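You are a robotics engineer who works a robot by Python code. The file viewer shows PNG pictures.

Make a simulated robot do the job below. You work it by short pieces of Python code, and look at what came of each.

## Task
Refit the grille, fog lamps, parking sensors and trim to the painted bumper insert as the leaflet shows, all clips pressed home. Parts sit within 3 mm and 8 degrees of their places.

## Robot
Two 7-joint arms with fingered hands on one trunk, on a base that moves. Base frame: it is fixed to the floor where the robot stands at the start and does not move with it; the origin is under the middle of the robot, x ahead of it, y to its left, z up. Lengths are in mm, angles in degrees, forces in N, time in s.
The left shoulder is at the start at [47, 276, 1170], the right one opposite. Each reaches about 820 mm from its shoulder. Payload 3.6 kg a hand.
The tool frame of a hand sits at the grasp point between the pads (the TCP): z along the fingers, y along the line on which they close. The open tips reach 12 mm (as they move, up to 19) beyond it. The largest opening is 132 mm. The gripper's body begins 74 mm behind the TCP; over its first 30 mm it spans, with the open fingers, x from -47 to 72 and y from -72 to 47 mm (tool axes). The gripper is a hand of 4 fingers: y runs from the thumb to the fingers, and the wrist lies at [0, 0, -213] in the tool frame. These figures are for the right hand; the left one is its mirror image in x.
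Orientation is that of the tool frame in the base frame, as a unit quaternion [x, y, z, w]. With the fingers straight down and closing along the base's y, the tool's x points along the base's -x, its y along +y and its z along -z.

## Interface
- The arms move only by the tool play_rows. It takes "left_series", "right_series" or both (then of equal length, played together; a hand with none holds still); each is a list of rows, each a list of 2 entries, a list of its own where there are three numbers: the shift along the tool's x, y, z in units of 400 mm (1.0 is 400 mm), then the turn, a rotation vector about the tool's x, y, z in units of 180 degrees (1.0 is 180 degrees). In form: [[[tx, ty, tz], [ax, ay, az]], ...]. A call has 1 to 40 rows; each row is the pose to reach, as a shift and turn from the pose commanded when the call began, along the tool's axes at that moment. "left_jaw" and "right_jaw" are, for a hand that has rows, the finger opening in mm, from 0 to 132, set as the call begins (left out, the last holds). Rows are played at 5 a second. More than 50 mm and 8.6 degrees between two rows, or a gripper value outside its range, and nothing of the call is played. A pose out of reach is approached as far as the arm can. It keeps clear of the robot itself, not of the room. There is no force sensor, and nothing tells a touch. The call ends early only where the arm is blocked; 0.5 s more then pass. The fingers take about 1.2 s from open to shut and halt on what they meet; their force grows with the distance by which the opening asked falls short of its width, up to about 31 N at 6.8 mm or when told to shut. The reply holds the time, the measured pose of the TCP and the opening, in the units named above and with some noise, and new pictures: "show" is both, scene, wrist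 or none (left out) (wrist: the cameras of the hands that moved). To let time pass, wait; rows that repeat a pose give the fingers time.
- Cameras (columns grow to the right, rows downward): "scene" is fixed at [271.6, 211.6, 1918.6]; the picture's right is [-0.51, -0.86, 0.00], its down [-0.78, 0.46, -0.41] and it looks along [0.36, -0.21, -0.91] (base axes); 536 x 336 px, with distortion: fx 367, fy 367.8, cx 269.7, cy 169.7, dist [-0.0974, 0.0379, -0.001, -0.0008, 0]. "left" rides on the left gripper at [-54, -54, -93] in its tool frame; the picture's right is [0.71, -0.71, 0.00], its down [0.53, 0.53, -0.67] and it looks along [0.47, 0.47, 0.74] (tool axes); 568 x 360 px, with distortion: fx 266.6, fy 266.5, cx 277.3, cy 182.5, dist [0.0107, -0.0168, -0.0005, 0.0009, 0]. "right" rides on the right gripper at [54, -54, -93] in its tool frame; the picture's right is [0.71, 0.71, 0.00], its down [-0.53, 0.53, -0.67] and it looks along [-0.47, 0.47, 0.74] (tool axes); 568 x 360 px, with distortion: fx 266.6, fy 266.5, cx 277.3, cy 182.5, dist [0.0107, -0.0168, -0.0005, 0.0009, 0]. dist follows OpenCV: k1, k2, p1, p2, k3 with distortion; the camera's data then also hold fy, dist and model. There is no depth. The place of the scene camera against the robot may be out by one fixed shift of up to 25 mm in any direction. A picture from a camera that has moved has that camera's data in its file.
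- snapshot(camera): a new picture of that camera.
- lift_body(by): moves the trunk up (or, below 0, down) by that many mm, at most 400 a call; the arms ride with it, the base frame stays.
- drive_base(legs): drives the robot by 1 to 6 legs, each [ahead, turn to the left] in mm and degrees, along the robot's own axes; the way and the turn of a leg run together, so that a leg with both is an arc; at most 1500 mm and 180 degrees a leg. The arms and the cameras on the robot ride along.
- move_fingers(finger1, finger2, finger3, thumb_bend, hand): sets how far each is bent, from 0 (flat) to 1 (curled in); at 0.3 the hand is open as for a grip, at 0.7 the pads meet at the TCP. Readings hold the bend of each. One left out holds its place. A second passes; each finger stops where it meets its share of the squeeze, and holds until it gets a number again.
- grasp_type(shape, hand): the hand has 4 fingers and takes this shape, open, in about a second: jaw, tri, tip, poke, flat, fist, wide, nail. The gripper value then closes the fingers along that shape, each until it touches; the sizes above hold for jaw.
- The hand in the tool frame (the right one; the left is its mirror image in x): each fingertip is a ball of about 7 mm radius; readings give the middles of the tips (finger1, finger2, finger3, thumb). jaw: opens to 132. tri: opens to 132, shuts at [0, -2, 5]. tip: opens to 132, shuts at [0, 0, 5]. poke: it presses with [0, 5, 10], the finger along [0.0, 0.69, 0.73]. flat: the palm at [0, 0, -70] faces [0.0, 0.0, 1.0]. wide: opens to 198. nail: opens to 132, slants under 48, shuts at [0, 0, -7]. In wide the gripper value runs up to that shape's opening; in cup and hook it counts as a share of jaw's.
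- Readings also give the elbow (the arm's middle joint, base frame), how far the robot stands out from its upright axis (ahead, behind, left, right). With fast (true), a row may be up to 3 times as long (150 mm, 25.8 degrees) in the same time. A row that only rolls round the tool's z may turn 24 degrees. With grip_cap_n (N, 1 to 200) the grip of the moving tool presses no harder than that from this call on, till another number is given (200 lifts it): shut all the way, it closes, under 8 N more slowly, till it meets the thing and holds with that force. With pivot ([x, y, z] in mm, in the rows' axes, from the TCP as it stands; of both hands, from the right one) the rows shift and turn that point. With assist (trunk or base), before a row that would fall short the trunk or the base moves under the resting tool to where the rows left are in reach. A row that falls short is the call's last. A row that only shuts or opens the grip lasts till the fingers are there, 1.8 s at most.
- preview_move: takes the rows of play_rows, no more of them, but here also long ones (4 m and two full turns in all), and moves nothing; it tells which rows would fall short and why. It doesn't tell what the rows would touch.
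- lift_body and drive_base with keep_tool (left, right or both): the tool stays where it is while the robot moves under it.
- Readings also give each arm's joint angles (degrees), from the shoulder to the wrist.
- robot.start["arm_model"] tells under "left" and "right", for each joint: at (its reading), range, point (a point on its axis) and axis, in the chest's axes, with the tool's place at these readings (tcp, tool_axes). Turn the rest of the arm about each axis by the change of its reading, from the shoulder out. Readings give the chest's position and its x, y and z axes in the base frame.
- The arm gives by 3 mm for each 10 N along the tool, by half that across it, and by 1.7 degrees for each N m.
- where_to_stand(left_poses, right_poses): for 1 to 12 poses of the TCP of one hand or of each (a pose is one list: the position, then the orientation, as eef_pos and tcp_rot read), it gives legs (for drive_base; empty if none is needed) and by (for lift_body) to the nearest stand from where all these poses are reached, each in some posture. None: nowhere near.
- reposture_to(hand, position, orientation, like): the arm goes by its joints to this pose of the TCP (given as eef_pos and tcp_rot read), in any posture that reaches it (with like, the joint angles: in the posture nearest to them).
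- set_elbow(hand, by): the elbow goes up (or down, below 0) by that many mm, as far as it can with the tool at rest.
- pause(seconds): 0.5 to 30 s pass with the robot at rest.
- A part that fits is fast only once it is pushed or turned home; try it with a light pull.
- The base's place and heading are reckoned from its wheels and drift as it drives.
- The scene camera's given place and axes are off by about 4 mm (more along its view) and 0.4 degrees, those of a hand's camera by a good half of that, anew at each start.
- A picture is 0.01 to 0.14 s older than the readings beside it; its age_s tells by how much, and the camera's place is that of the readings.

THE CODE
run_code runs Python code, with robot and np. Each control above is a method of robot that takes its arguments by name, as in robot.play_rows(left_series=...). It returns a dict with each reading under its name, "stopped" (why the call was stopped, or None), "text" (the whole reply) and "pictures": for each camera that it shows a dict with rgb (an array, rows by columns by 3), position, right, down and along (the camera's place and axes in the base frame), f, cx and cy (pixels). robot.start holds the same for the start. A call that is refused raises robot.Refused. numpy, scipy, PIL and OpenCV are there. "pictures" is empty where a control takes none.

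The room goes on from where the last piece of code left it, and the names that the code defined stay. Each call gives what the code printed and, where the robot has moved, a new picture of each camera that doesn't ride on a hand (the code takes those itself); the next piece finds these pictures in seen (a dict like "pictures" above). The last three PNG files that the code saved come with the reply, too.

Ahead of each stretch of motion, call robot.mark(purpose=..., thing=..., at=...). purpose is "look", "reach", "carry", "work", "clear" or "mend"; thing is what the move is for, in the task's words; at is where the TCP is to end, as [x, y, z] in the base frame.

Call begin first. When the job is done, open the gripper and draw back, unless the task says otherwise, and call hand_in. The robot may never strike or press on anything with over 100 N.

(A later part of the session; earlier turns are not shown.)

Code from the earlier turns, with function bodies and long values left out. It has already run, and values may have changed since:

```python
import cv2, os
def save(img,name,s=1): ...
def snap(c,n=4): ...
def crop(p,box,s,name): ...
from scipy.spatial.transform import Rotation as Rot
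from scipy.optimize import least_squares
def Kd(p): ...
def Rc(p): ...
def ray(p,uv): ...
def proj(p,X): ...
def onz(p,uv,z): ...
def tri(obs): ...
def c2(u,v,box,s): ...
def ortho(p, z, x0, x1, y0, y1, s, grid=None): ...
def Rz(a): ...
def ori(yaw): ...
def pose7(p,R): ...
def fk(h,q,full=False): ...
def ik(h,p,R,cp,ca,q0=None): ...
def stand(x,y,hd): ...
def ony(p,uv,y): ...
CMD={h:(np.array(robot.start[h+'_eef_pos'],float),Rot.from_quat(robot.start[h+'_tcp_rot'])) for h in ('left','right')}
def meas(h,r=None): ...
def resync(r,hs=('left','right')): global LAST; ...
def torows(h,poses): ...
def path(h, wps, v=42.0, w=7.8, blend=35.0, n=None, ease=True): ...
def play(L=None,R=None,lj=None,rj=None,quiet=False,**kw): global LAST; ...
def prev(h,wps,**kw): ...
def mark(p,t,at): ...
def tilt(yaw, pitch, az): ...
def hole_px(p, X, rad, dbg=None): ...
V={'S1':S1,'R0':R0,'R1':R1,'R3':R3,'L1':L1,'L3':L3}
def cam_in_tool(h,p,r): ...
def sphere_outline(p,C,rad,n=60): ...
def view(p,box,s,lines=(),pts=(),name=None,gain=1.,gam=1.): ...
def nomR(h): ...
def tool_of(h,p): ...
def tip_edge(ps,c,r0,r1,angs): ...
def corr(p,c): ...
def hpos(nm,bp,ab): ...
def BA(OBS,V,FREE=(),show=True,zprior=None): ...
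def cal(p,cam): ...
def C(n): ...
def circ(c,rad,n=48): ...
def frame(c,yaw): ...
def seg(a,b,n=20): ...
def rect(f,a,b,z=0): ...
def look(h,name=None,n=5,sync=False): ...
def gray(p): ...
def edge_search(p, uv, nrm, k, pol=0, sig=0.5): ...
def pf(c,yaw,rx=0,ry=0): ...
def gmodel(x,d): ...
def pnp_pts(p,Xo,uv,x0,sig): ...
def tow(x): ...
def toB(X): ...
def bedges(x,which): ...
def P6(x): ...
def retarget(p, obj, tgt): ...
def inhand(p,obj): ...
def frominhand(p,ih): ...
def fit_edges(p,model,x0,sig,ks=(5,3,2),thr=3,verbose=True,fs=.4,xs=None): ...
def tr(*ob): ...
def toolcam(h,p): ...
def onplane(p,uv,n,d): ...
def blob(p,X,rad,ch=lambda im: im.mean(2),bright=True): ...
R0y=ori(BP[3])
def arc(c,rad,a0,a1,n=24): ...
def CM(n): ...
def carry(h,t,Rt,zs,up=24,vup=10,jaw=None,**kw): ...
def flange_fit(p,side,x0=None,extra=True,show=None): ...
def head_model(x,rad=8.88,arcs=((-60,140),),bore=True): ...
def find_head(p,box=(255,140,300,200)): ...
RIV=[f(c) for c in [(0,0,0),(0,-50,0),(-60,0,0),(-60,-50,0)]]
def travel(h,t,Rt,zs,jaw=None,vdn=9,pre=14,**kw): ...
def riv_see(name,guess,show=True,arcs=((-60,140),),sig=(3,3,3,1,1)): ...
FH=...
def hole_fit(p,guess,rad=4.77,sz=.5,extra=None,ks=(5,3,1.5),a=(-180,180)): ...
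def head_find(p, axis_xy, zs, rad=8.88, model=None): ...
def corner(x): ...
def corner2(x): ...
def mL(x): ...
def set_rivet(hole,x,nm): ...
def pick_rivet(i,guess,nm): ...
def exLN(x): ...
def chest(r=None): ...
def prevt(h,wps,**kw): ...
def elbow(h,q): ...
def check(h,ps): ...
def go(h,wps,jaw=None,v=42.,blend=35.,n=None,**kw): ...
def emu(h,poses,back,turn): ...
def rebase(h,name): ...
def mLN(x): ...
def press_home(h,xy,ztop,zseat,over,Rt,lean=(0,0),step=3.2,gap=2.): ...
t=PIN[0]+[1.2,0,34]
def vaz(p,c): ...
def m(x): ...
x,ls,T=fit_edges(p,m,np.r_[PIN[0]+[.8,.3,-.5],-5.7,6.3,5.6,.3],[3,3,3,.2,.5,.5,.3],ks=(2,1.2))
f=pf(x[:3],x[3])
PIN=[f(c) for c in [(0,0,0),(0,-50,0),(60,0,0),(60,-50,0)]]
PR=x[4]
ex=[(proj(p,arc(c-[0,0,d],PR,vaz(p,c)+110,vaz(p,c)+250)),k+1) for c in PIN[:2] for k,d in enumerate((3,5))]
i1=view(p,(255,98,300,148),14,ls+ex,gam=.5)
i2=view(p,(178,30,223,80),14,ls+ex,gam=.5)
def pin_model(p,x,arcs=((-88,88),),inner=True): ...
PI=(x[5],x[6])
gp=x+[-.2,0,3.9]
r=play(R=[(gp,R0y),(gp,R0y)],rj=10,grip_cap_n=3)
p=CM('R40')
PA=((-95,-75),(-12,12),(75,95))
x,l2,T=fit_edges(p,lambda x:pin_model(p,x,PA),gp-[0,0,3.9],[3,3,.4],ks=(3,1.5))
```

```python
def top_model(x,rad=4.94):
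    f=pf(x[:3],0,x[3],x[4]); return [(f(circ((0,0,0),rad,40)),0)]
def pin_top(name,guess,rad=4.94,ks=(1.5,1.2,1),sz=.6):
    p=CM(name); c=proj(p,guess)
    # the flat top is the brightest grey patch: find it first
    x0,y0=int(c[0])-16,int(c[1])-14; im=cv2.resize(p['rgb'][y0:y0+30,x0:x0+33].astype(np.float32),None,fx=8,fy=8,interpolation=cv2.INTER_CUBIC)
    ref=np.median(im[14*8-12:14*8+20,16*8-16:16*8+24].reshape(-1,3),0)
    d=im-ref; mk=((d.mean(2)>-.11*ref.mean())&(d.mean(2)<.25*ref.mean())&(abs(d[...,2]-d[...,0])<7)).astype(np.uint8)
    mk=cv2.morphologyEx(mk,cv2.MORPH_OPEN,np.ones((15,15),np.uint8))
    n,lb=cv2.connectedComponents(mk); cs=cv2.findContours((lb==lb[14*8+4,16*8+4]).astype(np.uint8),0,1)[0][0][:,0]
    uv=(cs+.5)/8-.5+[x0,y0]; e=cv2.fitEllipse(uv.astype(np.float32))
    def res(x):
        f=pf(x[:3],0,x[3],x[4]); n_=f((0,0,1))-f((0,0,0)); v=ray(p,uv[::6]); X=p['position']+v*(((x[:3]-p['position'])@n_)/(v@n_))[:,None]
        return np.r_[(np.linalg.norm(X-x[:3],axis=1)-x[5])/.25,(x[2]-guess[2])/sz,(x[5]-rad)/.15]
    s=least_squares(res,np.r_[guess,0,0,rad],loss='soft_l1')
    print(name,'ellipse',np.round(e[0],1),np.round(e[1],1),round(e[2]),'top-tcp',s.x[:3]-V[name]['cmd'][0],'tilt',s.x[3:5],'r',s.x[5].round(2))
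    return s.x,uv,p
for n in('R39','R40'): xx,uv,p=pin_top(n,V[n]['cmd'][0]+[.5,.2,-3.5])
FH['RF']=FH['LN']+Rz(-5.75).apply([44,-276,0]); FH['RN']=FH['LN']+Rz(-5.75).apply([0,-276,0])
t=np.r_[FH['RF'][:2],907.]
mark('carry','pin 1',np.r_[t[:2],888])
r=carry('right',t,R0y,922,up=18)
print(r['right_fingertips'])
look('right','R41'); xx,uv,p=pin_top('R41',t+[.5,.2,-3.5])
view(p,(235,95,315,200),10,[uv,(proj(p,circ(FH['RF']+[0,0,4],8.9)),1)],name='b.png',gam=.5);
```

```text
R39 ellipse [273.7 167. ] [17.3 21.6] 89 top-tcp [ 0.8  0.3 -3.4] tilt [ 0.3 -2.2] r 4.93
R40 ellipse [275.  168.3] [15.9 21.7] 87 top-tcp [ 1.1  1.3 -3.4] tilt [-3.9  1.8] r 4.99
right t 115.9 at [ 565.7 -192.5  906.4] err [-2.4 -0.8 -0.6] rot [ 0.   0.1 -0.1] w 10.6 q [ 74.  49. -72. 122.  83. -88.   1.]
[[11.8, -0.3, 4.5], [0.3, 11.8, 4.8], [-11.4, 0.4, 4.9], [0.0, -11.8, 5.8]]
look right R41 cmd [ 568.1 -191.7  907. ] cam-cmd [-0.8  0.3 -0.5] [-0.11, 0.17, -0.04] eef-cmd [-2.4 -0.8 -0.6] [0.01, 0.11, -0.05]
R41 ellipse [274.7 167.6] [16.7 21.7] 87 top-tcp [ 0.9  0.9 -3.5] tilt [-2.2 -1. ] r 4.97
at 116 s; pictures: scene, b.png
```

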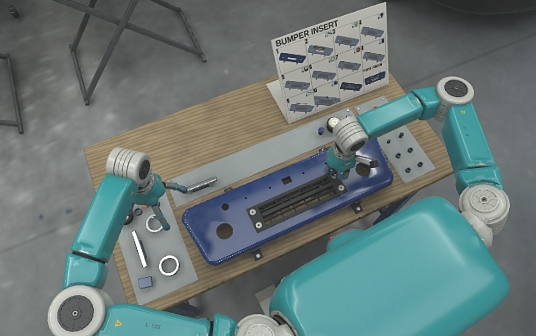

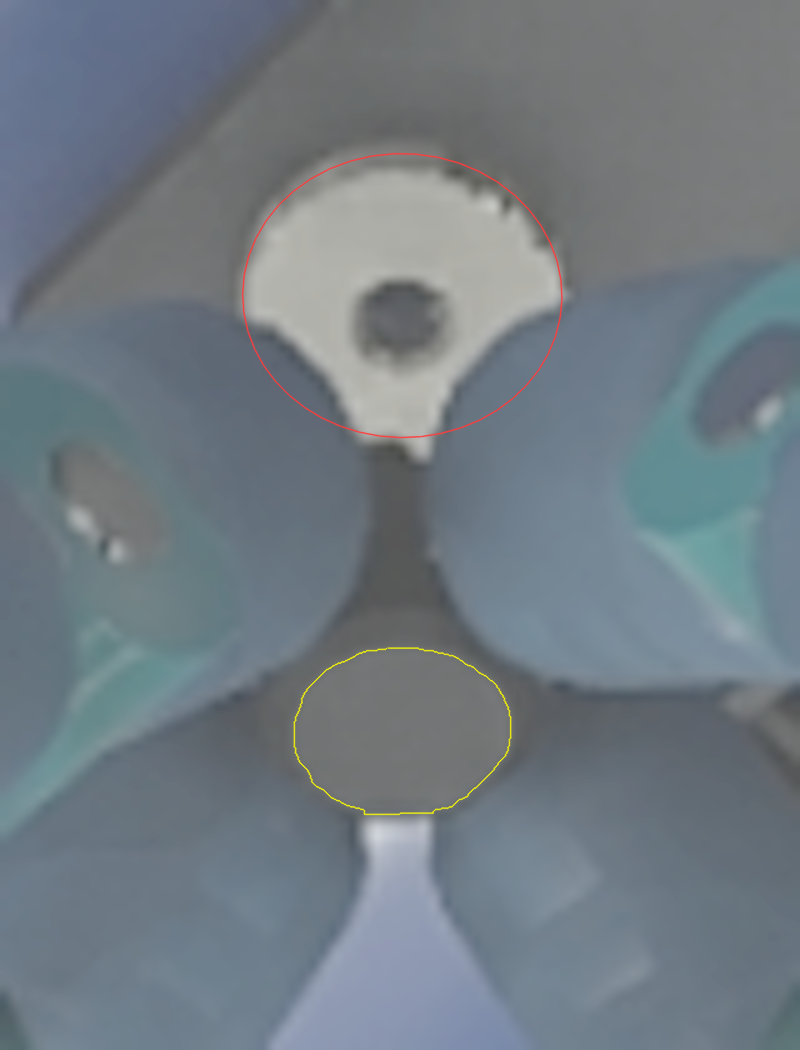

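```python
def riv_pair(p,x0,s,near=True):
    # both clip heads of one side, plus flange edges
    def m(x):
        f=pf(x[:3],x[3]); L=[]
        c=f((22,0,0)); az=vaz(p,c); L+=[circ(c-[0,0,.5],2.37,24),arc(c,8.88,az+75,az+95,6),arc(c,8.88,az-95,az-75,6)]
        c=f((-22,0,0)); az=vaz(p,c); L+=[circ(c-[0,0,.5],2.37,24),arc(c,8.88,az-95,az+95,30)]
        return L
    return fit_edges(p,m,x0,[3,3,2,.2],ks=(4,2.5,1.5))
xr,ls,T=riv_pair(p,np.r_[(FH['RF']+FH['RN'])/2+[0,0,4],-5.75],-1)
bore=pf(xr[:3],xr[3])((22,0,0)); a=CMD['right'][0]; print('bore',bore,bore-a)
f=pf(xx[:3],0,*xx[3:5]); print('tip by tilt',f((0,0,-21.7))-a)
for L in (20.7,21.7,22.7): print(L,onz(p,c2(386,439,(235,95),10),xx[2]-L)-a)
pp=dict(p); 
view(p,(255,112,295,172),18,ls+[uv]+[(proj(p,f(circ((0,0,-21.7),1.5))),1)],name='b.png',gam=.6);
```

```text
fit [546.52, -189.34, 868.4, -5.71] n 86 med 0.18
bore [ 568.4 -191.5  868.4] [  0.3   0.1 -38.6]
tip by tilt [  1.3   0.1 -25.1]
20.7 [ -0.5  -1.4 -24.2]
21.7 [ -0.   -1.  -25.2]
22.7 [  0.5  -0.6 -26.2]
at 116 s; pictures: b.png
```

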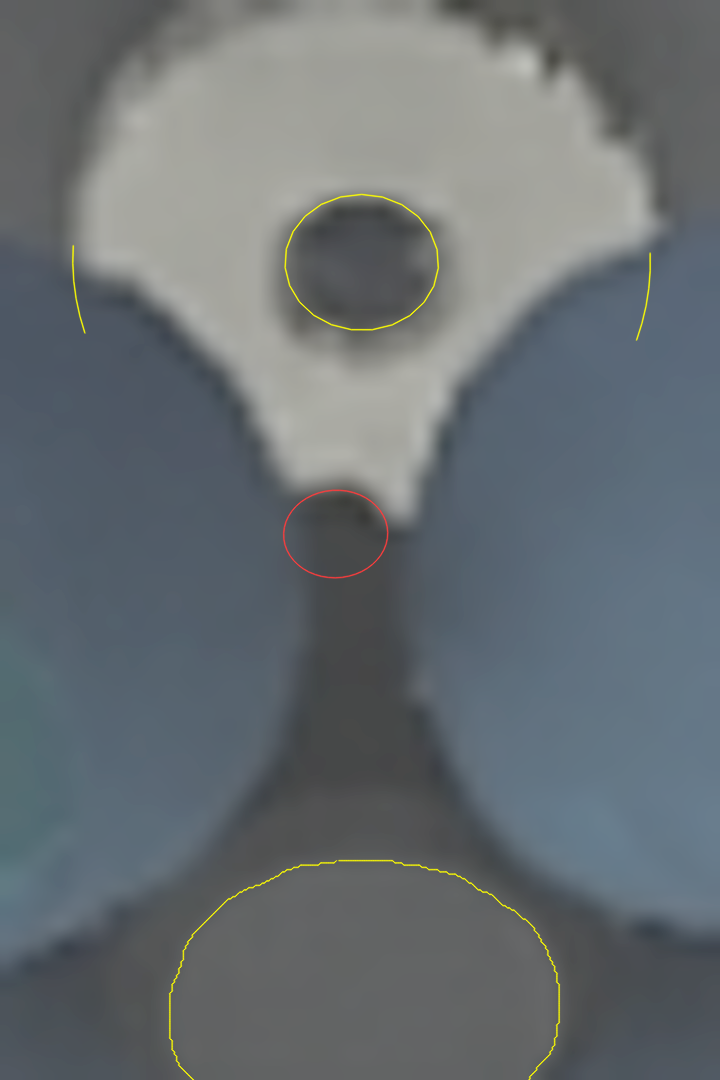

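```python
tipo=np.array([1.25,.05,-25.2])
t0=bore-tipo
r=go('right',[(t0+[0,0,5],R0y,6),(t0+[0,0,.8],R0y,3)],blend=2)
look('right','R42'); xx2,uv,p=pin_top('R42',CMD['right'][0]+[.9,.9,-3.5])
xr2,ls,T=riv_pair(p,xr,-1)
view(p,(250,112,300,180),15,[proj(p,circ(pf(xr2[:3],xr2[3])((22,0,0)),3))]+[(proj(p,circ(CMD['right'][0]+tipo,1.6)),1)],name='b.png',gam=.6);
print(pf(xr2[:3],xr2[3])((22,0,0))-CMD['right'][0]-tipo)
```

```text
right t 116.9 at [ 565.8 -191.3  894.3] err [-1.4  0.3 -0.1] rot [ 0.   0.1 -0.1] w 9.8 q [ 73.  48. -72. 122.  81. -88.   0.]
look right R42 cmd [ 567.2 -191.6  894.4] cam-cmd [1.1 0.3 0.1] [-0.07, 0.1, -0.06] eef-cmd [-1.4  0.3 -0.1] [0.01, 0.11, -0.05]
R42 ellipse [274.7 167. ] [15.5 21.8] 89 top-tcp [ 0.6  0.7 -3.4] tilt [-4.2  3.6] r 4.96
fit [546.07, -189.74, 867.66, -5.67] n 75 med 0.1
[-0.5 -0.4 -1.5]
at 117 s; pictures: scene, b.png
```

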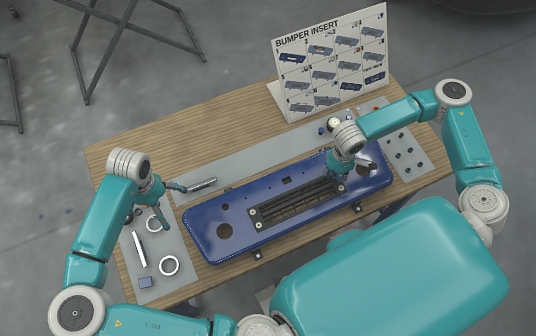

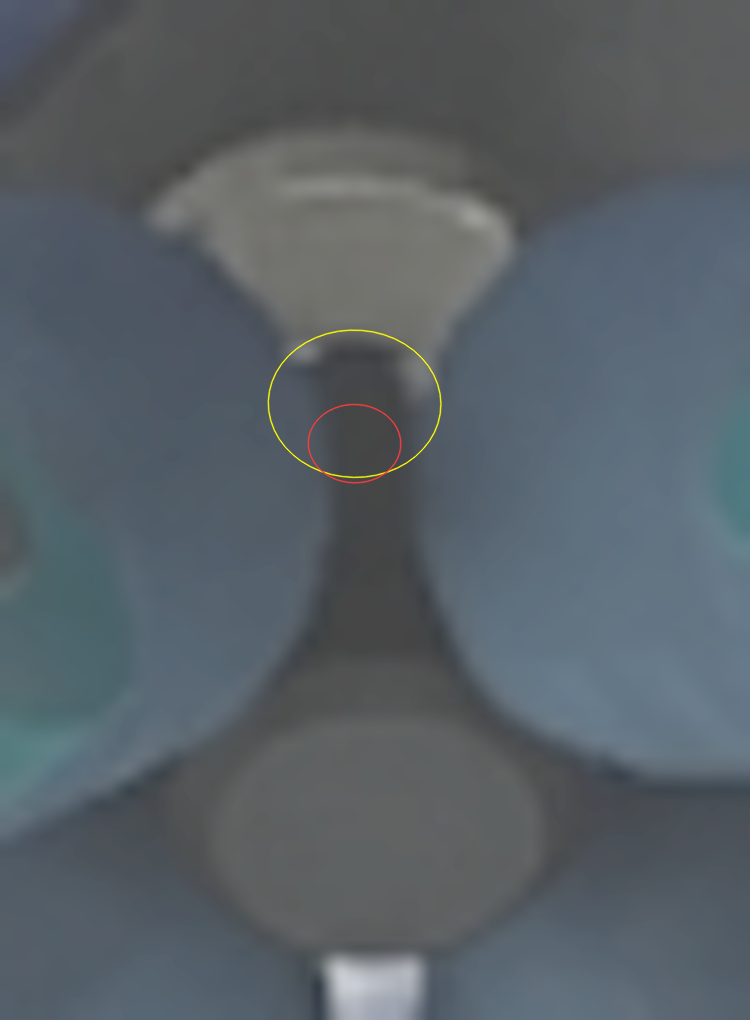

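```python
a=CMD['right'][0]
r=play(R=[(a-[0,0,d],R0y) for d in (1.5,3,4.5,6.5)])
print(r['right_fingertips'])
look('right','R43'); xx3,uv,p=pin_top('R43',CMD['right'][0]+[.7,.7,-3.5])
xr3,ls,T=riv_pair(p,xr2,-1)
view(p,(245,112,305,190),12,[uv,proj(p,circ(pf(xr3[:3],xr3[3])((22,0,0)),8.9))],name='b.png',gam=.6);
print(pf(xr3[:3],xr3[3])((22,0,0))-CMD['right'][0])
```

```text
right t 118.3 at [ 566.3 -191.8  887.8] err [-0.9 -0.2 -0.1] rot [ 0.   0.1 -0.1] w 10.8 q [ 72.  48. -73. 122.  80. -87.   0.]
[[11.8, -0.3, 4.5], [0.3, 11.8, 4.8], [-12.3, -0.2, 4.9], [0.0, -11.8, 5.8]]
look right R43 cmd [ 567.2 -191.6  887.9] cam-cmd [-1.3  1.   0.5] [-0.03, 0.05, 0.11] eef-cmd [-0.9 -0.2 -0.1] [0.01, 0.11, -0.05]
R43 ellipse [275.  168.1] [17.  21.7] 86 top-tcp [ 1.   1.2 -3.4] tilt [-1.7 -2.1] r 4.98
fit [546.42, -190.1, 868.03, -5.68] n 66 med 0.11
[  1.1  -0.7 -19.9]
at 118 s; pictures: scene, b.png
```

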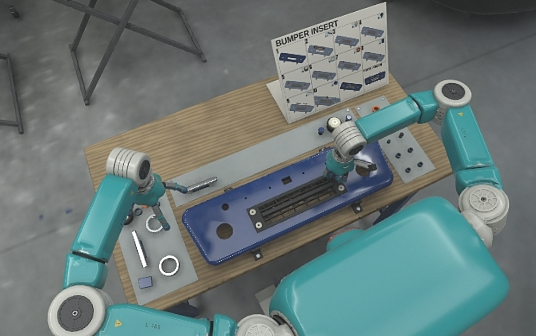

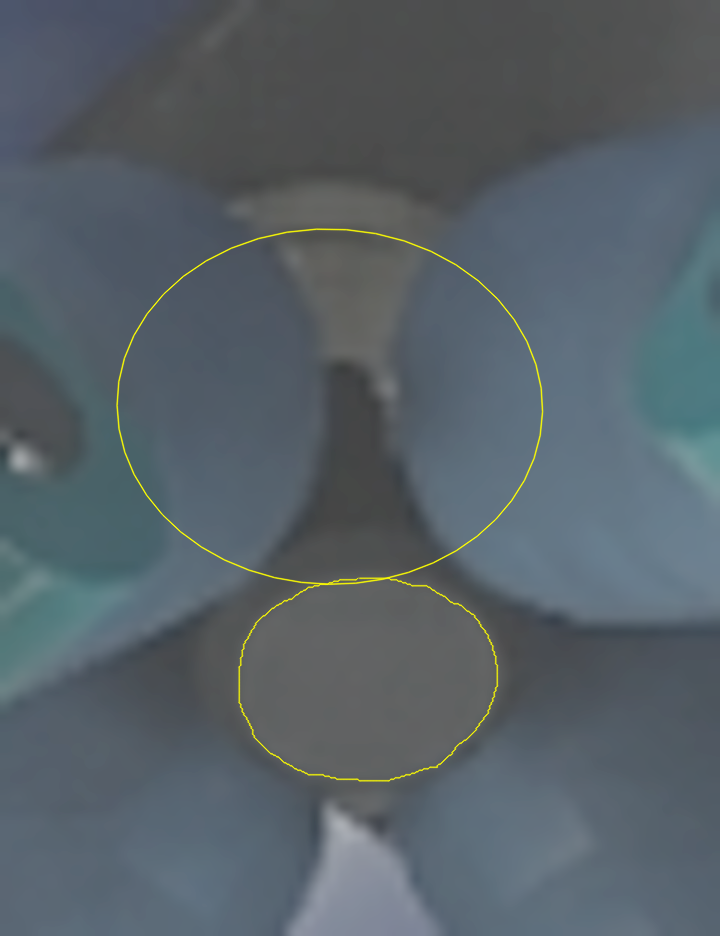

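```python
a=CMD['right'][0]; bore=pf(xr3[:3],xr3[3])((22,0,0))
r=play(R=[(a+[0.1,-.8,-1.5],R0y),(a+[0.1,-1.5,-4],R0y)])
r=play(R=[CMD['right']],rj=25)
p=look('right','R44'); p=CM('R44')
view(p,(235,105,315,195),10,[(proj(p,circ(bore+[0,0,z],4.94)),k) for k,z in enumerate((4.5,8,12))],name='b.png',gam=.6);
```

```text
right t 119.2 at [ 567.3 -194.5  883.1] err [ 0.  -1.4 -0.8] rot [ 0.   0.1 -0.1] w 9.0 q [ 71.  48. -73. 121.  79. -87.   0.]
right t 120.0 at [ 567.3 -194.2  883.6] err [ 0.  -1.1 -0.3] rot [ 0.   0.1 -0.1] w 25.0 q [ 71.  48. -73. 121.  79. -87.   0.]
look right R44 cmd [ 567.3 -193.1  883.9] cam-cmd [ 0.9  0.1 -1.4] [-0.08, 0.08, -0.05] eef-cmd [ 0.  -1.1 -0.3] [0.01, 0.11, -0.05]
at 120 s; pictures: scene, b.png
```

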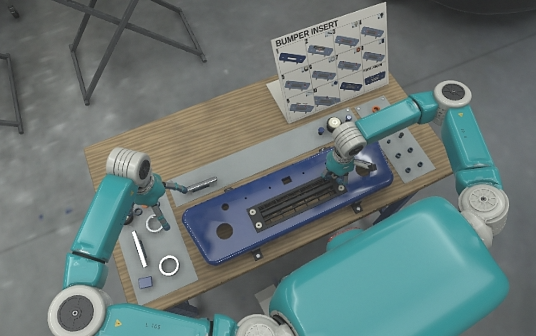

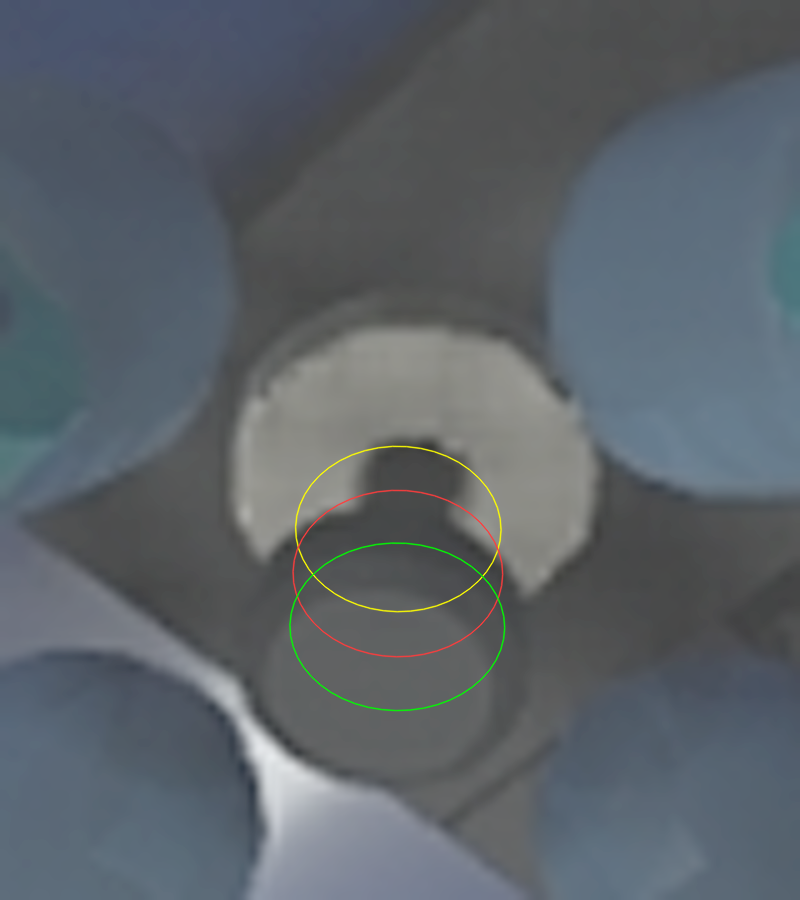

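```python
def riv_fit(p,guess,sz=.5,arcs=((-110,-60),(60,110),(150,210))):
    return fit_edges(p,lambda x:[arc(x,8.88,vaz(p,x)+a,vaz(p,x)+b,10) for a,b in arcs[:2]]+[arc(x,8.3,vaz(p,x)+150,vaz(p,x)+210,10)],guess,[2,2,sz],ks=(3,1.5))
b2,ls,T=riv_fit(p,bore)
xp,uv,_=pin_top('R44',onz(p,c2(380,682,(235,105),10),b2[2]+14.5),sz=2)
print(b2,xp[:3]-b2)
lean=np.clip(xp[:2]-b2[:2],-1.5,1.5)
mark('work','pin 1',np.r_[b2[:2],b2[2]+10])
r=press_home('right',b2,max(xp[2],b2[2]+14.5),b2[2]+4.5,8,R0y,lean=lean)
p=look('right','R45'); p=CM('R45')
dz=((V['R45']['eef'][0]+V['R45']['camtool'][0])/2-V['R45']['cmd'][0])[2]; print('tcp over clip',CMD['right'][0][2]+dz-b2[2])
view(p,(215,85,335,185),8,name='b.png',gam=.6);
```

```text
fit [567.68, -191.89, 868.1] n 30 med 0.25
R44 ellipse [273.9 173.9] [18.7 26.8] 115 top-tcp [-53.5 -42.7  83.2] tilt [12.7 11. ] r 0.55
[ 567.7 -191.9  868.1] [-53.9 -43.9  99. ]
right t 131.1 at [ 569.1 -190.6  886.6] err [1.4 1.3 8.3] rot [ 0.1 -0.3 -0.1] w 0.0 q [ 71.  48. -72. 121.  79. -87.   0.]
[[3.5, 0.8, 5.0], [-0.3, 5.1, 5.7], [-5.3, 0.2, 6.5], [-0.6, -4.6, 5.4]]
look right R45 cmd [ 567.7 -191.9  878.3] cam-cmd [2.1 1.8 8. ] [0.05, -0.41, -0.06] eef-cmd [1.4 1.3 8.3] [0.1, -0.35, -0.05]
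tcp over clip 18.34056043362034
at 131 s; pictures: scene, b.png
```

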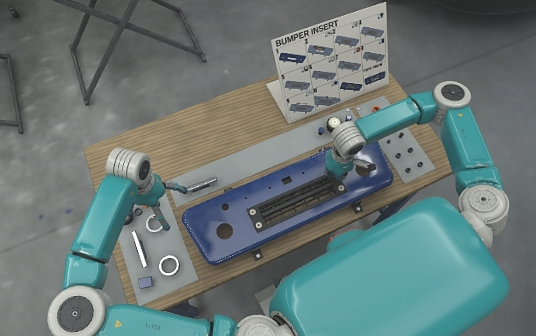

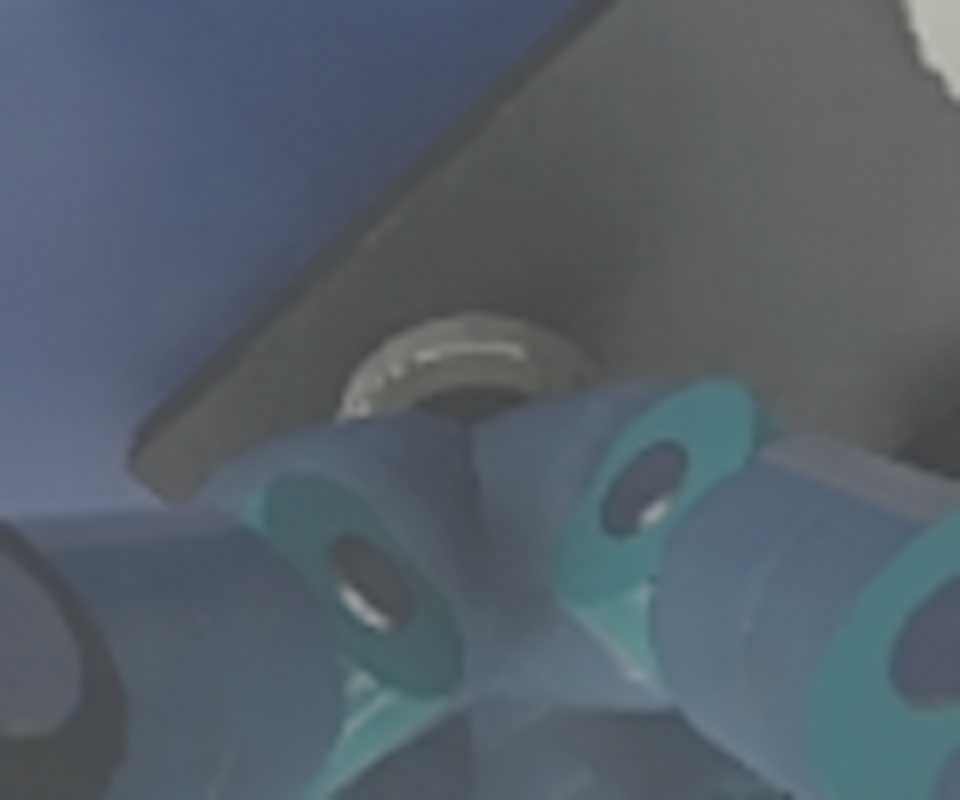

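```python
def pin_top(name,guess,rad=4.94,sz=.6):
    p=CM(name); c=proj(p,guess)
    x0,y0=int(c[0])-16,int(c[1])-14; im=cv2.resize(p['rgb'][y0:y0+30,x0:x0+33].astype(np.float32),None,fx=8,fy=8,interpolation=cv2.INTER_CUBIC)
    ref=np.median(im[14*8-12:14*8+20,16*8-16:16*8+24].reshape(-1,3),0)
    d=im-ref; mk=((d.mean(2)>-.11*ref.mean())&(d.mean(2)<.25*ref.mean())&(abs(d[...,2]-d[...,0])<7)).astype(np.uint8)
    mk=cv2.morphologyEx(mk,cv2.MORPH_OPEN,np.ones((15,15),np.uint8))
    n,lb=cv2.connectedComponents(mk); cs=cv2.findContours((lb==lb[14*8+4,16*8+4]).astype(np.uint8),0,1)[0][0][:,0]
    uv=(cs+.5)/8-.5+[x0,y0]; e=cv2.fitEllipse(uv.astype(np.float32))
    def res(x):
        f=pf(x[:3],0,x[3],x[4]); n_=f((0,0,1))-f((0,0,0)); v=ray(p,uv[::6]); X=p['position']+v*(((x[:3]-p['position'])@n_)/(v@n_))[:,None]
        return np.r_[(np.linalg.norm(X-x[:3],axis=1)-x[5])/.25,(x[2]-guess[2])/sz,(x[5]-rad)/.15]
    g=np.r_[guess,0,0,rad]; w=np.array([4,4,2,12,12,.4])
    s=least_squares(res,g,loss='soft_l1',bounds=(g-w,g+w))
    print(name,'ellipse',np.round(e[0],1),np.round(e[1],1),round(e[2]),'top-tcp',s.x[:3]-V[name]['cmd'][0],'tilt',s.x[3:5],'r',s.x[5].round(2))
    return s.x,uv,p
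def pick_pin(i,nm):
    guess=PIN[i]+[.6,.2,0]; gp=guess+[0,0,3.9]
    mark('reach',nm,gp)
    r=travel('right',gp,R0y,918,jaw=28)
    p=look('right','Pa%d'%i); p=CM('Pa%d'%i)
    x,l2,T=fit_edges(p,lambda x:pin_model(p,x,inner=False),guess,[3,3,.5],ks=(5,3,1.5)); print(x-gp)
    i1=view(p,(235,120,315,200),6,l2,gam=.5); save(i1,'b.png')
    assert np.linalg.norm(x-guess)<3
    gp=x+[0,0,3.9]
    r=play(R=[(gp,R0y),(gp,R0y)],rj=10,grip_cap_n=3); print(r['right_fingertips'])
    look('right','Pb%d'%i); xx,uv,p=pin_top('Pb%d'%i,gp+[.5,.5,-3.5])
    save(np.hstack([i1,view(p,(235,120,315,200),6,[uv],gam=.5)]),'b.png')
    assert abs(xx[5]-4.94)<.3 and r['right_width']>7
def hover_pin(key,i,nm,via=None):
    t=np.r_[FH[key][:2]-[1,.3],906.]
    mark('carry',nm,np.r_[t[:2],888])
    r=carry('right',t,R0y,922,up=18); print(r['right_fingertips'])
    look('right','Pc%d'%i); xx,uv,p=pin_top('Pc%d'%i,t+[.7,.7,-3.5])
    return xx,uv,p
pick_pin(1,'pin 2')
FH['RF']=b2-[0,0,4]; FH['RN']=FH['RF']+Rz(-5.7).apply([-44,0,0])
xx,uv,p=hover_pin('RN',1,'pin 2')
def bore_fit(p,guess,sz=.5):
    return fit_edges(p,lambda x:[circ(x-[0,0,.5],2.37,28)]+[arc(x,8.88,vaz(p,x)+a,vaz(p,x)+b,8) for a,b in((-110,-85),(85,110))],guess,[3,3,sz],ks=(4,2.5,1.5))
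bore,ls,T=bore_fit(p,FH['RN']+[0,0,4]); a=CMD['right'][0]; f=pf(xx[:3],0,*xx[3:5])
print('bore-tcp',bore-a,'tip by tilt',f((0,0,-21.7))-a)
view(p,(255,112,295,182),15,ls+[uv]+[(proj(p,f(circ((0,0,-21.7),1.7))),1)],name='a.png',gam=.6);
```

```text
right t 134.1 at [ 588.1 -502.8  827.1] err [-1.8 -1.2 -0.1] rot [-0.1  0.  -0.1] w 28.0 q [ 49.  85. -69. 105.  85. -66. -54.]
look right Pa1 cmd [ 589.9 -501.6  827.2] cam-cmd [-2.   0.5 -1.1] [-0.06, 0.17, -0.02] eef-cmd [-1.8 -1.2 -0.1] [-0.11, 0.01, -0.05]
fit [589.61, -501.71, 823.35] n 25 med 0.1
[-0.3 -0.1 -3.9]
right t 135.6 at [ 588.  -502.4  827.6] err [-1.6 -0.7  0.4] rot [-0.1  0.  -0.1] w 10.2 q [ 49.  85. -69. 105.  85. -66. -54.]
[[12.2, -0.2, 6.2], [0.1, 12.9, 6.2], [-13.1, 0.4, 6.5], [0.6, -13.0, 5.2]]
look right Pb1 cmd [ 589.6 -501.7  827.2] cam-cmd [-1.9  0.9 -0.6] [-0.07, 0.17, -0.02] eef-cmd [-1.6 -0.7  0.4] [-0.11, 0.01, -0.05]
Pb1 ellipse [274.9 166.4] [16.5 21.7] 88 top-tcp [ 0.2  0.5 -3.5] tilt [-2.4  0.6] r 4.96
right t 138.9 at [ 521.7 -188.8  904.3] err [-1.2 -1.  -1.7] rot [-0.1  0.  -0.1] w 10.1 q [ 71.  48. -72. 130.  79. -90.   9.]
[[12.2, -0.2, 6.2], [0.0, 12.3, 6.3], [-12.1, -0.2, 5.0], [0.6, -13.0, 5.2]]
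look right Pc1 cmd [ 522.9 -187.8  906. ] cam-cmd [-0.5  1.   0.3] [0.02, 0.13, 0.05] eef-cmd [-1.2 -1.  -1.7] [-0.11, 0.01, -0.05]
Pc1 ellipse [274.8 166.3] [16.6 21.6] 84 top-tcp [ 0.3  0.5 -3.5] tilt [-3.6 -1.7] r 4.93
fit [524.8, -187.98, 868.14] n 38 med 0.38
bore-tcp [  1.9  -0.2 -37.9] tip by tilt [  0.9  -0.9 -25.1]
at 139 s; pictures: scene, b.png, a.png
```

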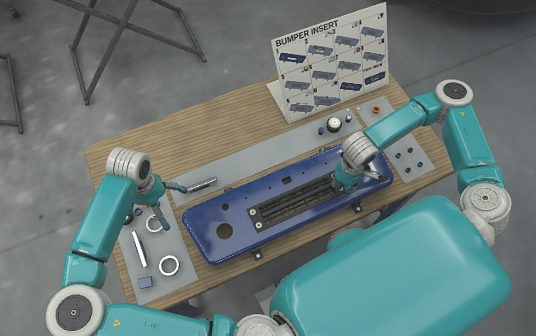

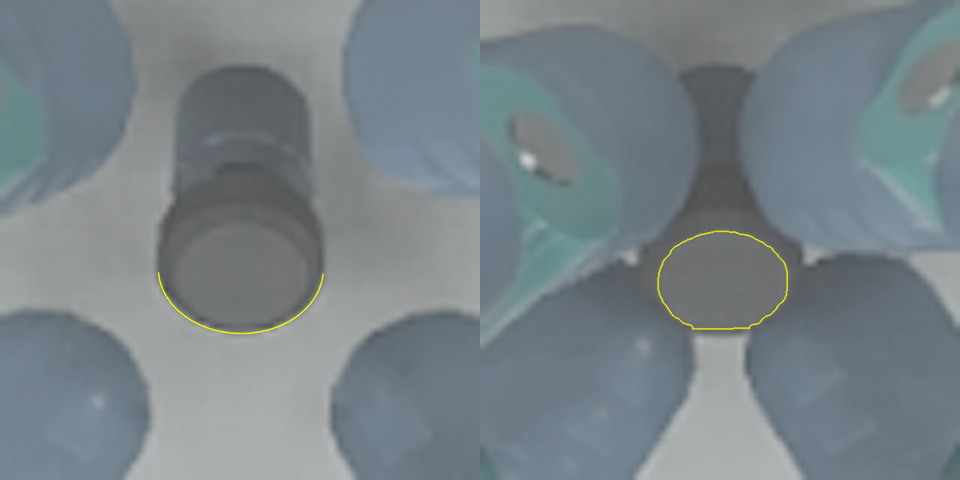

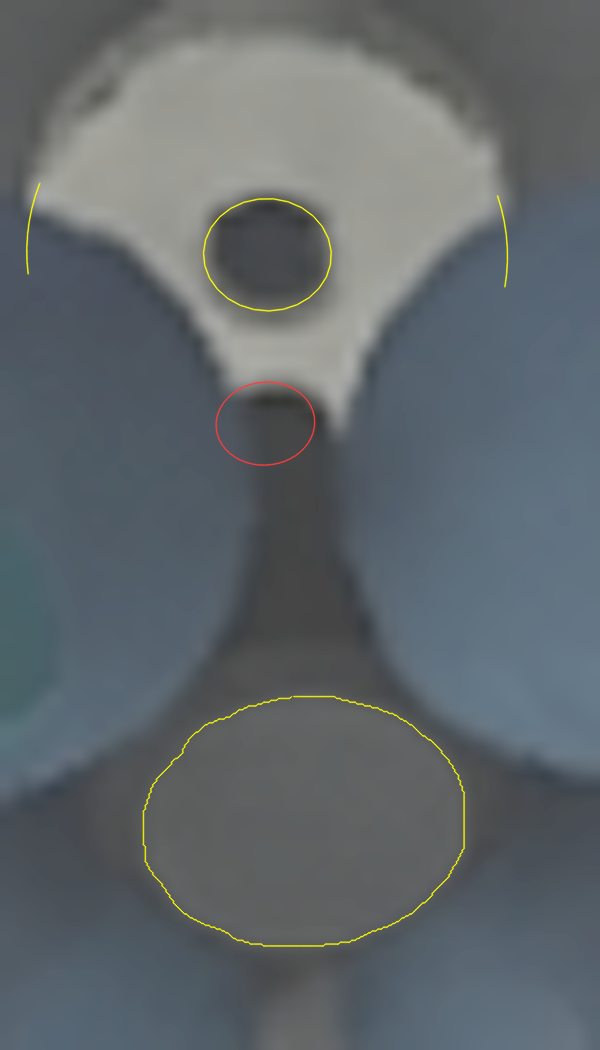

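```python
def upright(v):
    v=np.array(v,float)/np.linalg.norm(v); ax=np.cross(v,[0,0,1]); s=np.linalg.norm(ax)
    return Rot.from_rotvec(ax/s*np.arcsin(s)) if s>1e-6 else Rot.identity()
def insert_pin(name,xx,tip_uv,bore,i,depth=6.5):
    p=CM(name); a=CMD['right'][0]
    e=onz(p,tip_uv,xx[2]-21.7); d=e-p['position']; d[2]=0; tip=e+1.7*d/np.linalg.norm(d)
    dR=upright(xx[:3]-tip); print('tip-tcp',tip-a,'lean',np.degrees(dR.magnitude()).round(1))
    assert np.degrees(dR.magnitude())<9 and np.linalg.norm(tip[:2]-bore[:2])<4
    Rt=dR*CMD['right'][1]; t0=bore+dR.apply(a-tip)
    r=go('right',[(t0+[0,0,4],Rt,5),(t0+[0,0,-depth],Rt,2.6)],blend=1); print(r['right_fingertips'])
    look('right','Pd%d'%i); g=CMD['right'][0]+dR.apply(xx[:3]-a)
    x2,uv,p=pin_top('Pd%d'%i,g); print('head shift',x2[:3]-g)
    view(p,(240,112,310,192),9,[uv,proj(p,circ(bore,8.9))],name='a.png',gam=.6)
    return np.linalg.norm(x2[:3]-g)<1.5 and abs(x2[5]-4.94)<.25
ok=insert_pin('Pc1',xx,c2(272,390,(255,112),15),bore,1); print(ok)
if ok:
    r=play(R=[CMD['right']],rj=25)
    p=look('right','Pe1'); p=CM('Pe1'); b2,ls,T=riv_fit(p,bore)
    view(p,(235,105,315,195),9,ls+[(proj(p,circ(b2+[0,0,z],4.94)),k+1) for k,z in enumerate((4.5,10,15))],name='b.png',gam=.6)
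```

```text
tip-tcp [  1.1  -0.4 -25.2] lean 3.3
right t 141.0 at [ 523.7 -188.   888.1] err [-1.   0.6  1.2] rot [-0.2  0.3 -0.2] w 10.1 q [ 68.  49. -72. 128.  79. -87.   5.]
[[10.8, -0.2, 5.3], [-0.2, 11.1, 5.0], [-11.6, 0.4, 4.5], [1.0, -10.5, 5.2]]
look right Pd1 cmd [ 524.7 -188.6  886.9] cam-cmd [ 0.3  0.2 -0.1] [-0.13, 0.27, -0.05] eef-cmd [-1.   0.6  1.2] [-0.25, 0.27, -0.16]
Pd1 ellipse [274.8 168.1] [16.9 21.7] 89 top-tcp [ 0.9  1.3 -3.4] tilt [2.1 1.6] r 4.97
head shift [0.8 0.6 0. ]
True
right t 141.8 at [ 523.8 -188.9  887. ] err [-0.9 -0.3  0.1] rot [-0.   0.3 -0.2] w 26.1 q [ 68.  49. -72. 128.  79. -87.   5.]
look right Pe1 cmd [ 524.7 -188.6  886.9] cam-cmd [-0.8 -0.5 -0.6] [-0.14, 0.28, -0.04] eef-cmd [-0.9 -0.3  0.1] [-0.02, 0.26, -0.17]
fit [524.26, -187.91, 868.21] n 30 med 0.17
at 142 s; pictures: scene, a.png, b.png
```

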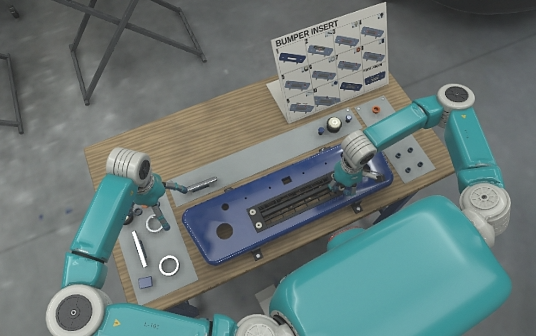

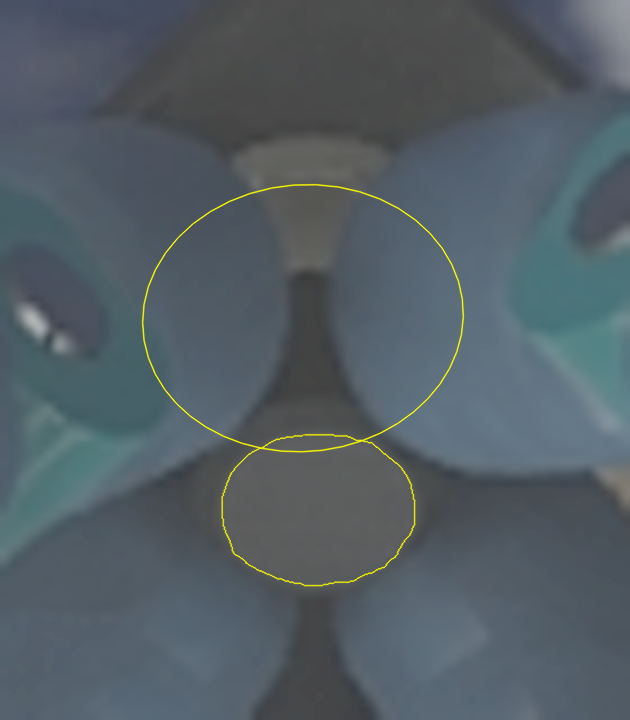

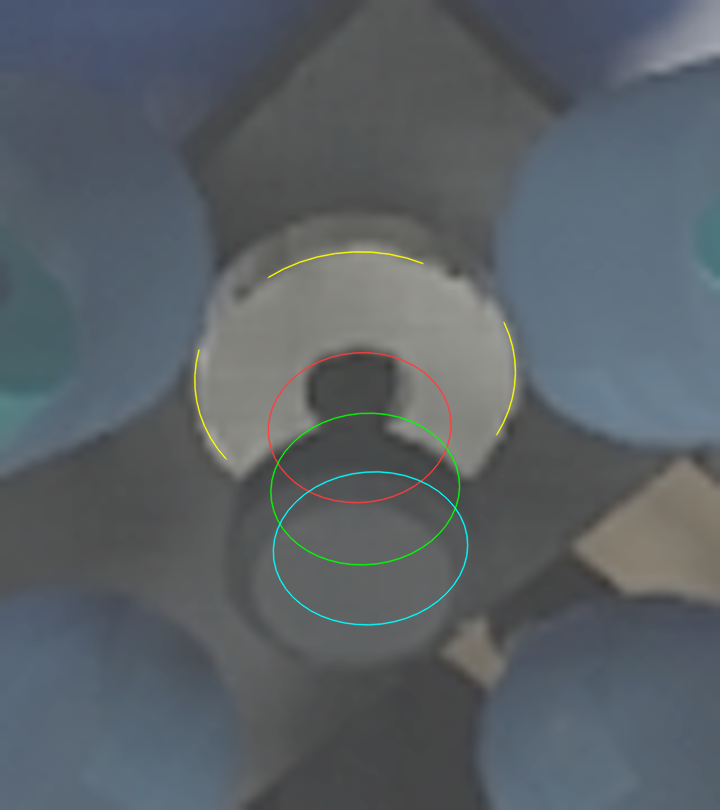

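```python
def pin_press(p,b2,top_uv,nm):
    lean=np.clip(onz(p,top_uv,b2[2]+15.7)[:2]-b2[:2],-1.5,1.5); print('lean',lean)
    mark('work',nm,np.r_[b2[:2],b2[2]+10])
    r=press_home('right',b2,b2[2]+15.7,b2[2]+4.5,8,R0y,lean=lean,step=3.6)
    p=look('right','tmp'); p=CM('tmp')
    dz=((V['tmp']['eef'][0]+V['tmp']['camtool'][0])/2-V['tmp']['cmd'][0])[2]; hh=CMD['right'][0][2]+dz-b2[2]; print('tcp over clip',hh)
    view(p,(235,105,315,165),8,name='c.png',gam=.6)
    return hh
hh=pin_press(p,b2,c2(352,580,(235,105),9),'pin 2')
assert hh<20
pick_pin(2,'pin 3')
xx,uv,p=hover_pin('LF',2,'pin 3')
xr,ls,T=riv_pair(p,np.r_[(FH['LF']+FH['LN'])/2+[0,0,4.3],-5.7],1)
bore=pf(xr[:3],xr[3])((22,0,0)); a=CMD['right'][0]; f=pf(xx[:3],0,*xx[3:5])
print('bore-tcp',bore-a,'tip by tilt',f((0,0,-21.7))-a)
view(p,(255,112,295,182),15,ls+[uv]+[(proj(p,f(circ((0,0,-21.7),1.7))),1)],name='a.png',gam=.6);
```

```text
lean [1.5 0.1]
right t 145.3 at [ 524.1 -185.6  886.7] err [-0.2  2.3  8.3] rot [ 0.3 -0.2  0.1] w 0.0 q [ 69.  47. -73. 129.  76. -89.   8.]
[[7.5, 0.1, 7.7], [-0.7, 4.1, 8.2], [-7.6, 0.4, 7.0], [0.6, -6.8, 6.5]]
look right tmp cmd [ 524.3 -187.9  878.4] cam-cmd [ 0.3  2.4 10.2] [0.37, -0.27, 0.07] eef-cmd [-0.2  2.3  8.3] [0.33, -0.25, 0.06]
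tcp over clip 19.443495168902587
right t 148.6 at [ 654.  -457.4  827.5] err [-0.6  0.5  0.3] rot [-0.1  0.2  0.1] w 27.4 q [ 56.  72. -70.  94.  84. -72. -52.]
look right Pa2 cmd [ 654.6 -457.9  827.2] cam-cmd [0.  0.1 0.1] [-0.02, 0.19, 0.0] eef-cmd [-0.6  0.5  0.3] [-0.1, 0.23, 0.06]
fit [654.05, -458.53, 823.35] n 25 med 0.1
[-0.6 -0.6 -3.9]
right t 150.2 at [ 653.5 -457.9  827.5] err [-0.5  0.6  0.2] rot [-0.1  0.1  0.1] w 11.5 q [ 56.  72. -70.  94.  84. -72. -52.]
[[12.9, 0.4, 5.2], [0.0, 11.9, 4.6], [-10.6, 0.0, 5.0], [-0.7, -11.3, 4.6]]
look right Pb2 cmd [ 654.  -458.5  827.3] cam-cmd [0.1 0.2 0.1] [-0.02, 0.18, 0.01] eef-cmd [-0.5  0.6  0.2] [-0.11, 0.12, 0.06]
Pb2 ellipse [275.7 167.6] [17.  22.1] 88 top-tcp [ 0.5  1.2 -3.4] tilt [-1.2 -0.9] r 5.02
right t 154.4 at [594.8  82.6 904.5] err [-0.  -0.1 -1.5] rot [-0.1  0.2  0.1] w 11.4 q [ 87.  -2. -72.  70.  80. -89.   0.]
[[12.9, 0.4, 5.2], [0.0, 11.9, 4.6], [-10.6, 0.0, 5.0], [-0.7, -11.3, 4.6]]
look right Pc2 cmd [594.8  82.7 906. ] cam-cmd [-0.4  0.5 -1.7] [-0.06, 0.16, -0.0] eef-cmd [-0.  -0.1 -1.5] [-0.1, 0.23, 0.06]
Pc2 ellipse [275.3 168.3] [17.  22.1] 89 top-tcp [ 0.9  1.4 -3.4] tilt [-0.8 -0.2] r 5.06
fit [573.46, 84.67, 869.94, -5.68] n 81 med 0.11
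bore-tcp [  0.6  -0.2 -36.1] tip by tilt [  1.    1.  -25.1]
at 154 s; pictures: scene, c.png, b.png, a.png
```

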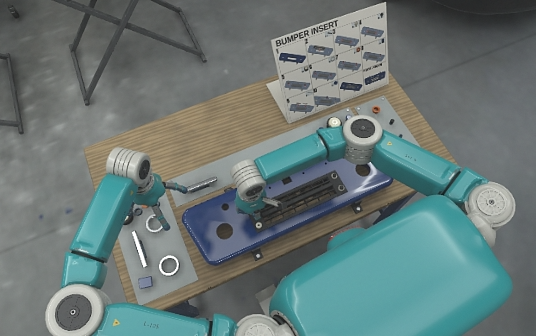

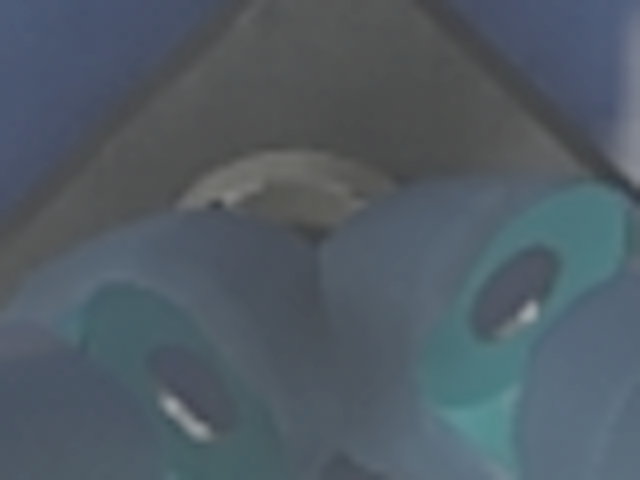

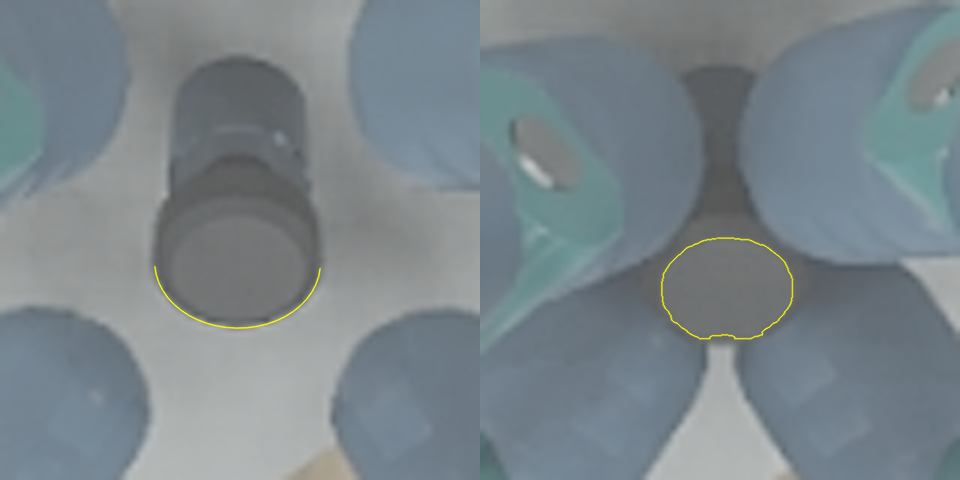

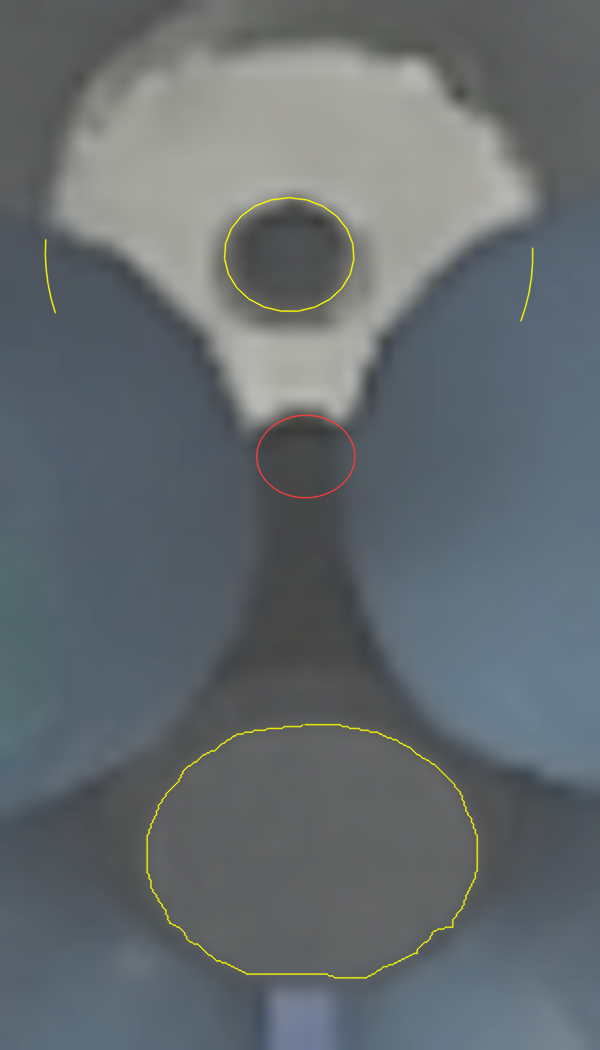

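```python
xx,uv,p=pin_top('Pc2',CMD['right'][0]+[.3,.9,-2.5],sz=.2)
ok=insert_pin('Pc2',xx,c2(303,408,(255,112),15),bore,2); print(ok)
def pin_release(i,bore):
    r=play(R=[CMD['right']],rj=25)
    p=look('right','Pe%d'%i); p=CM('Pe%d'%i); b2,ls,T=riv_fit(p,bore)
    view(p,(235,105,315,195),9,ls+[(proj(p,circ(b2+[0,0,z],4.94)),k+1) for k,z in enumerate((4.5,10,15))],name='b.png',gam=.6)
    return b2,p
if ok: b2,p=pin_release(2,bore)
```

```text
Pc2 ellipse [275.3 168.3] [17.  22.1] 89 top-tcp [ 0.4  0.9 -2.5] tilt [-0.9 -0.2] r 5.01
tip-tcp [  0.4   0.4 -24.2] lean 1.2
right t 156.2 at [594.5  80.  888.2] err [-0.5 -1.5  0.6] rot [-0.3  0.1 -0.1] w 10.7 q [ 85.  -1. -74.  71.  79. -87.   0.]
[[12.9, 0.4, 5.2], [-0.7, 11.1, 5.1], [-10.6, 0.0, 5.0], [-0.4, -12.4, 4.5]]
look right Pd2 cmd [595.   81.5 887.6] cam-cmd [ 0.5 -0.3 -1. ] [-0.17, 0.06, -0.03] eef-cmd [-0.5 -1.5  0.6] [-0.27, 0.05, -0.05]
Pd2 ellipse [274.7 168. ] [17.8 22.2] 97 top-tcp [ 0.4  0.6 -2.4] tilt [5.6 0.4] r 5.03
head shift [ 0.  -0.4  0.1]
True
right t 157.3 at [594.8  81.7 886.6] err [-0.2  0.2 -1. ] rot [-0.3  0.1 -0.1] w 23.5 q [ 84.  -1. -74.  71.  79. -87.   0.]
look right Pe2 cmd [595.   81.5 887.6] cam-cmd [ 0.5 -0.3 -1.6] [-0.2, 0.08, -0.03] eef-cmd [-0.2  0.2 -1. ] [-0.27, 0.05, -0.05]
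fit [594.1, 82.77, 869.94] n 26 med 0.24
at 157 s; pictures: scene, a.png, b.png
```

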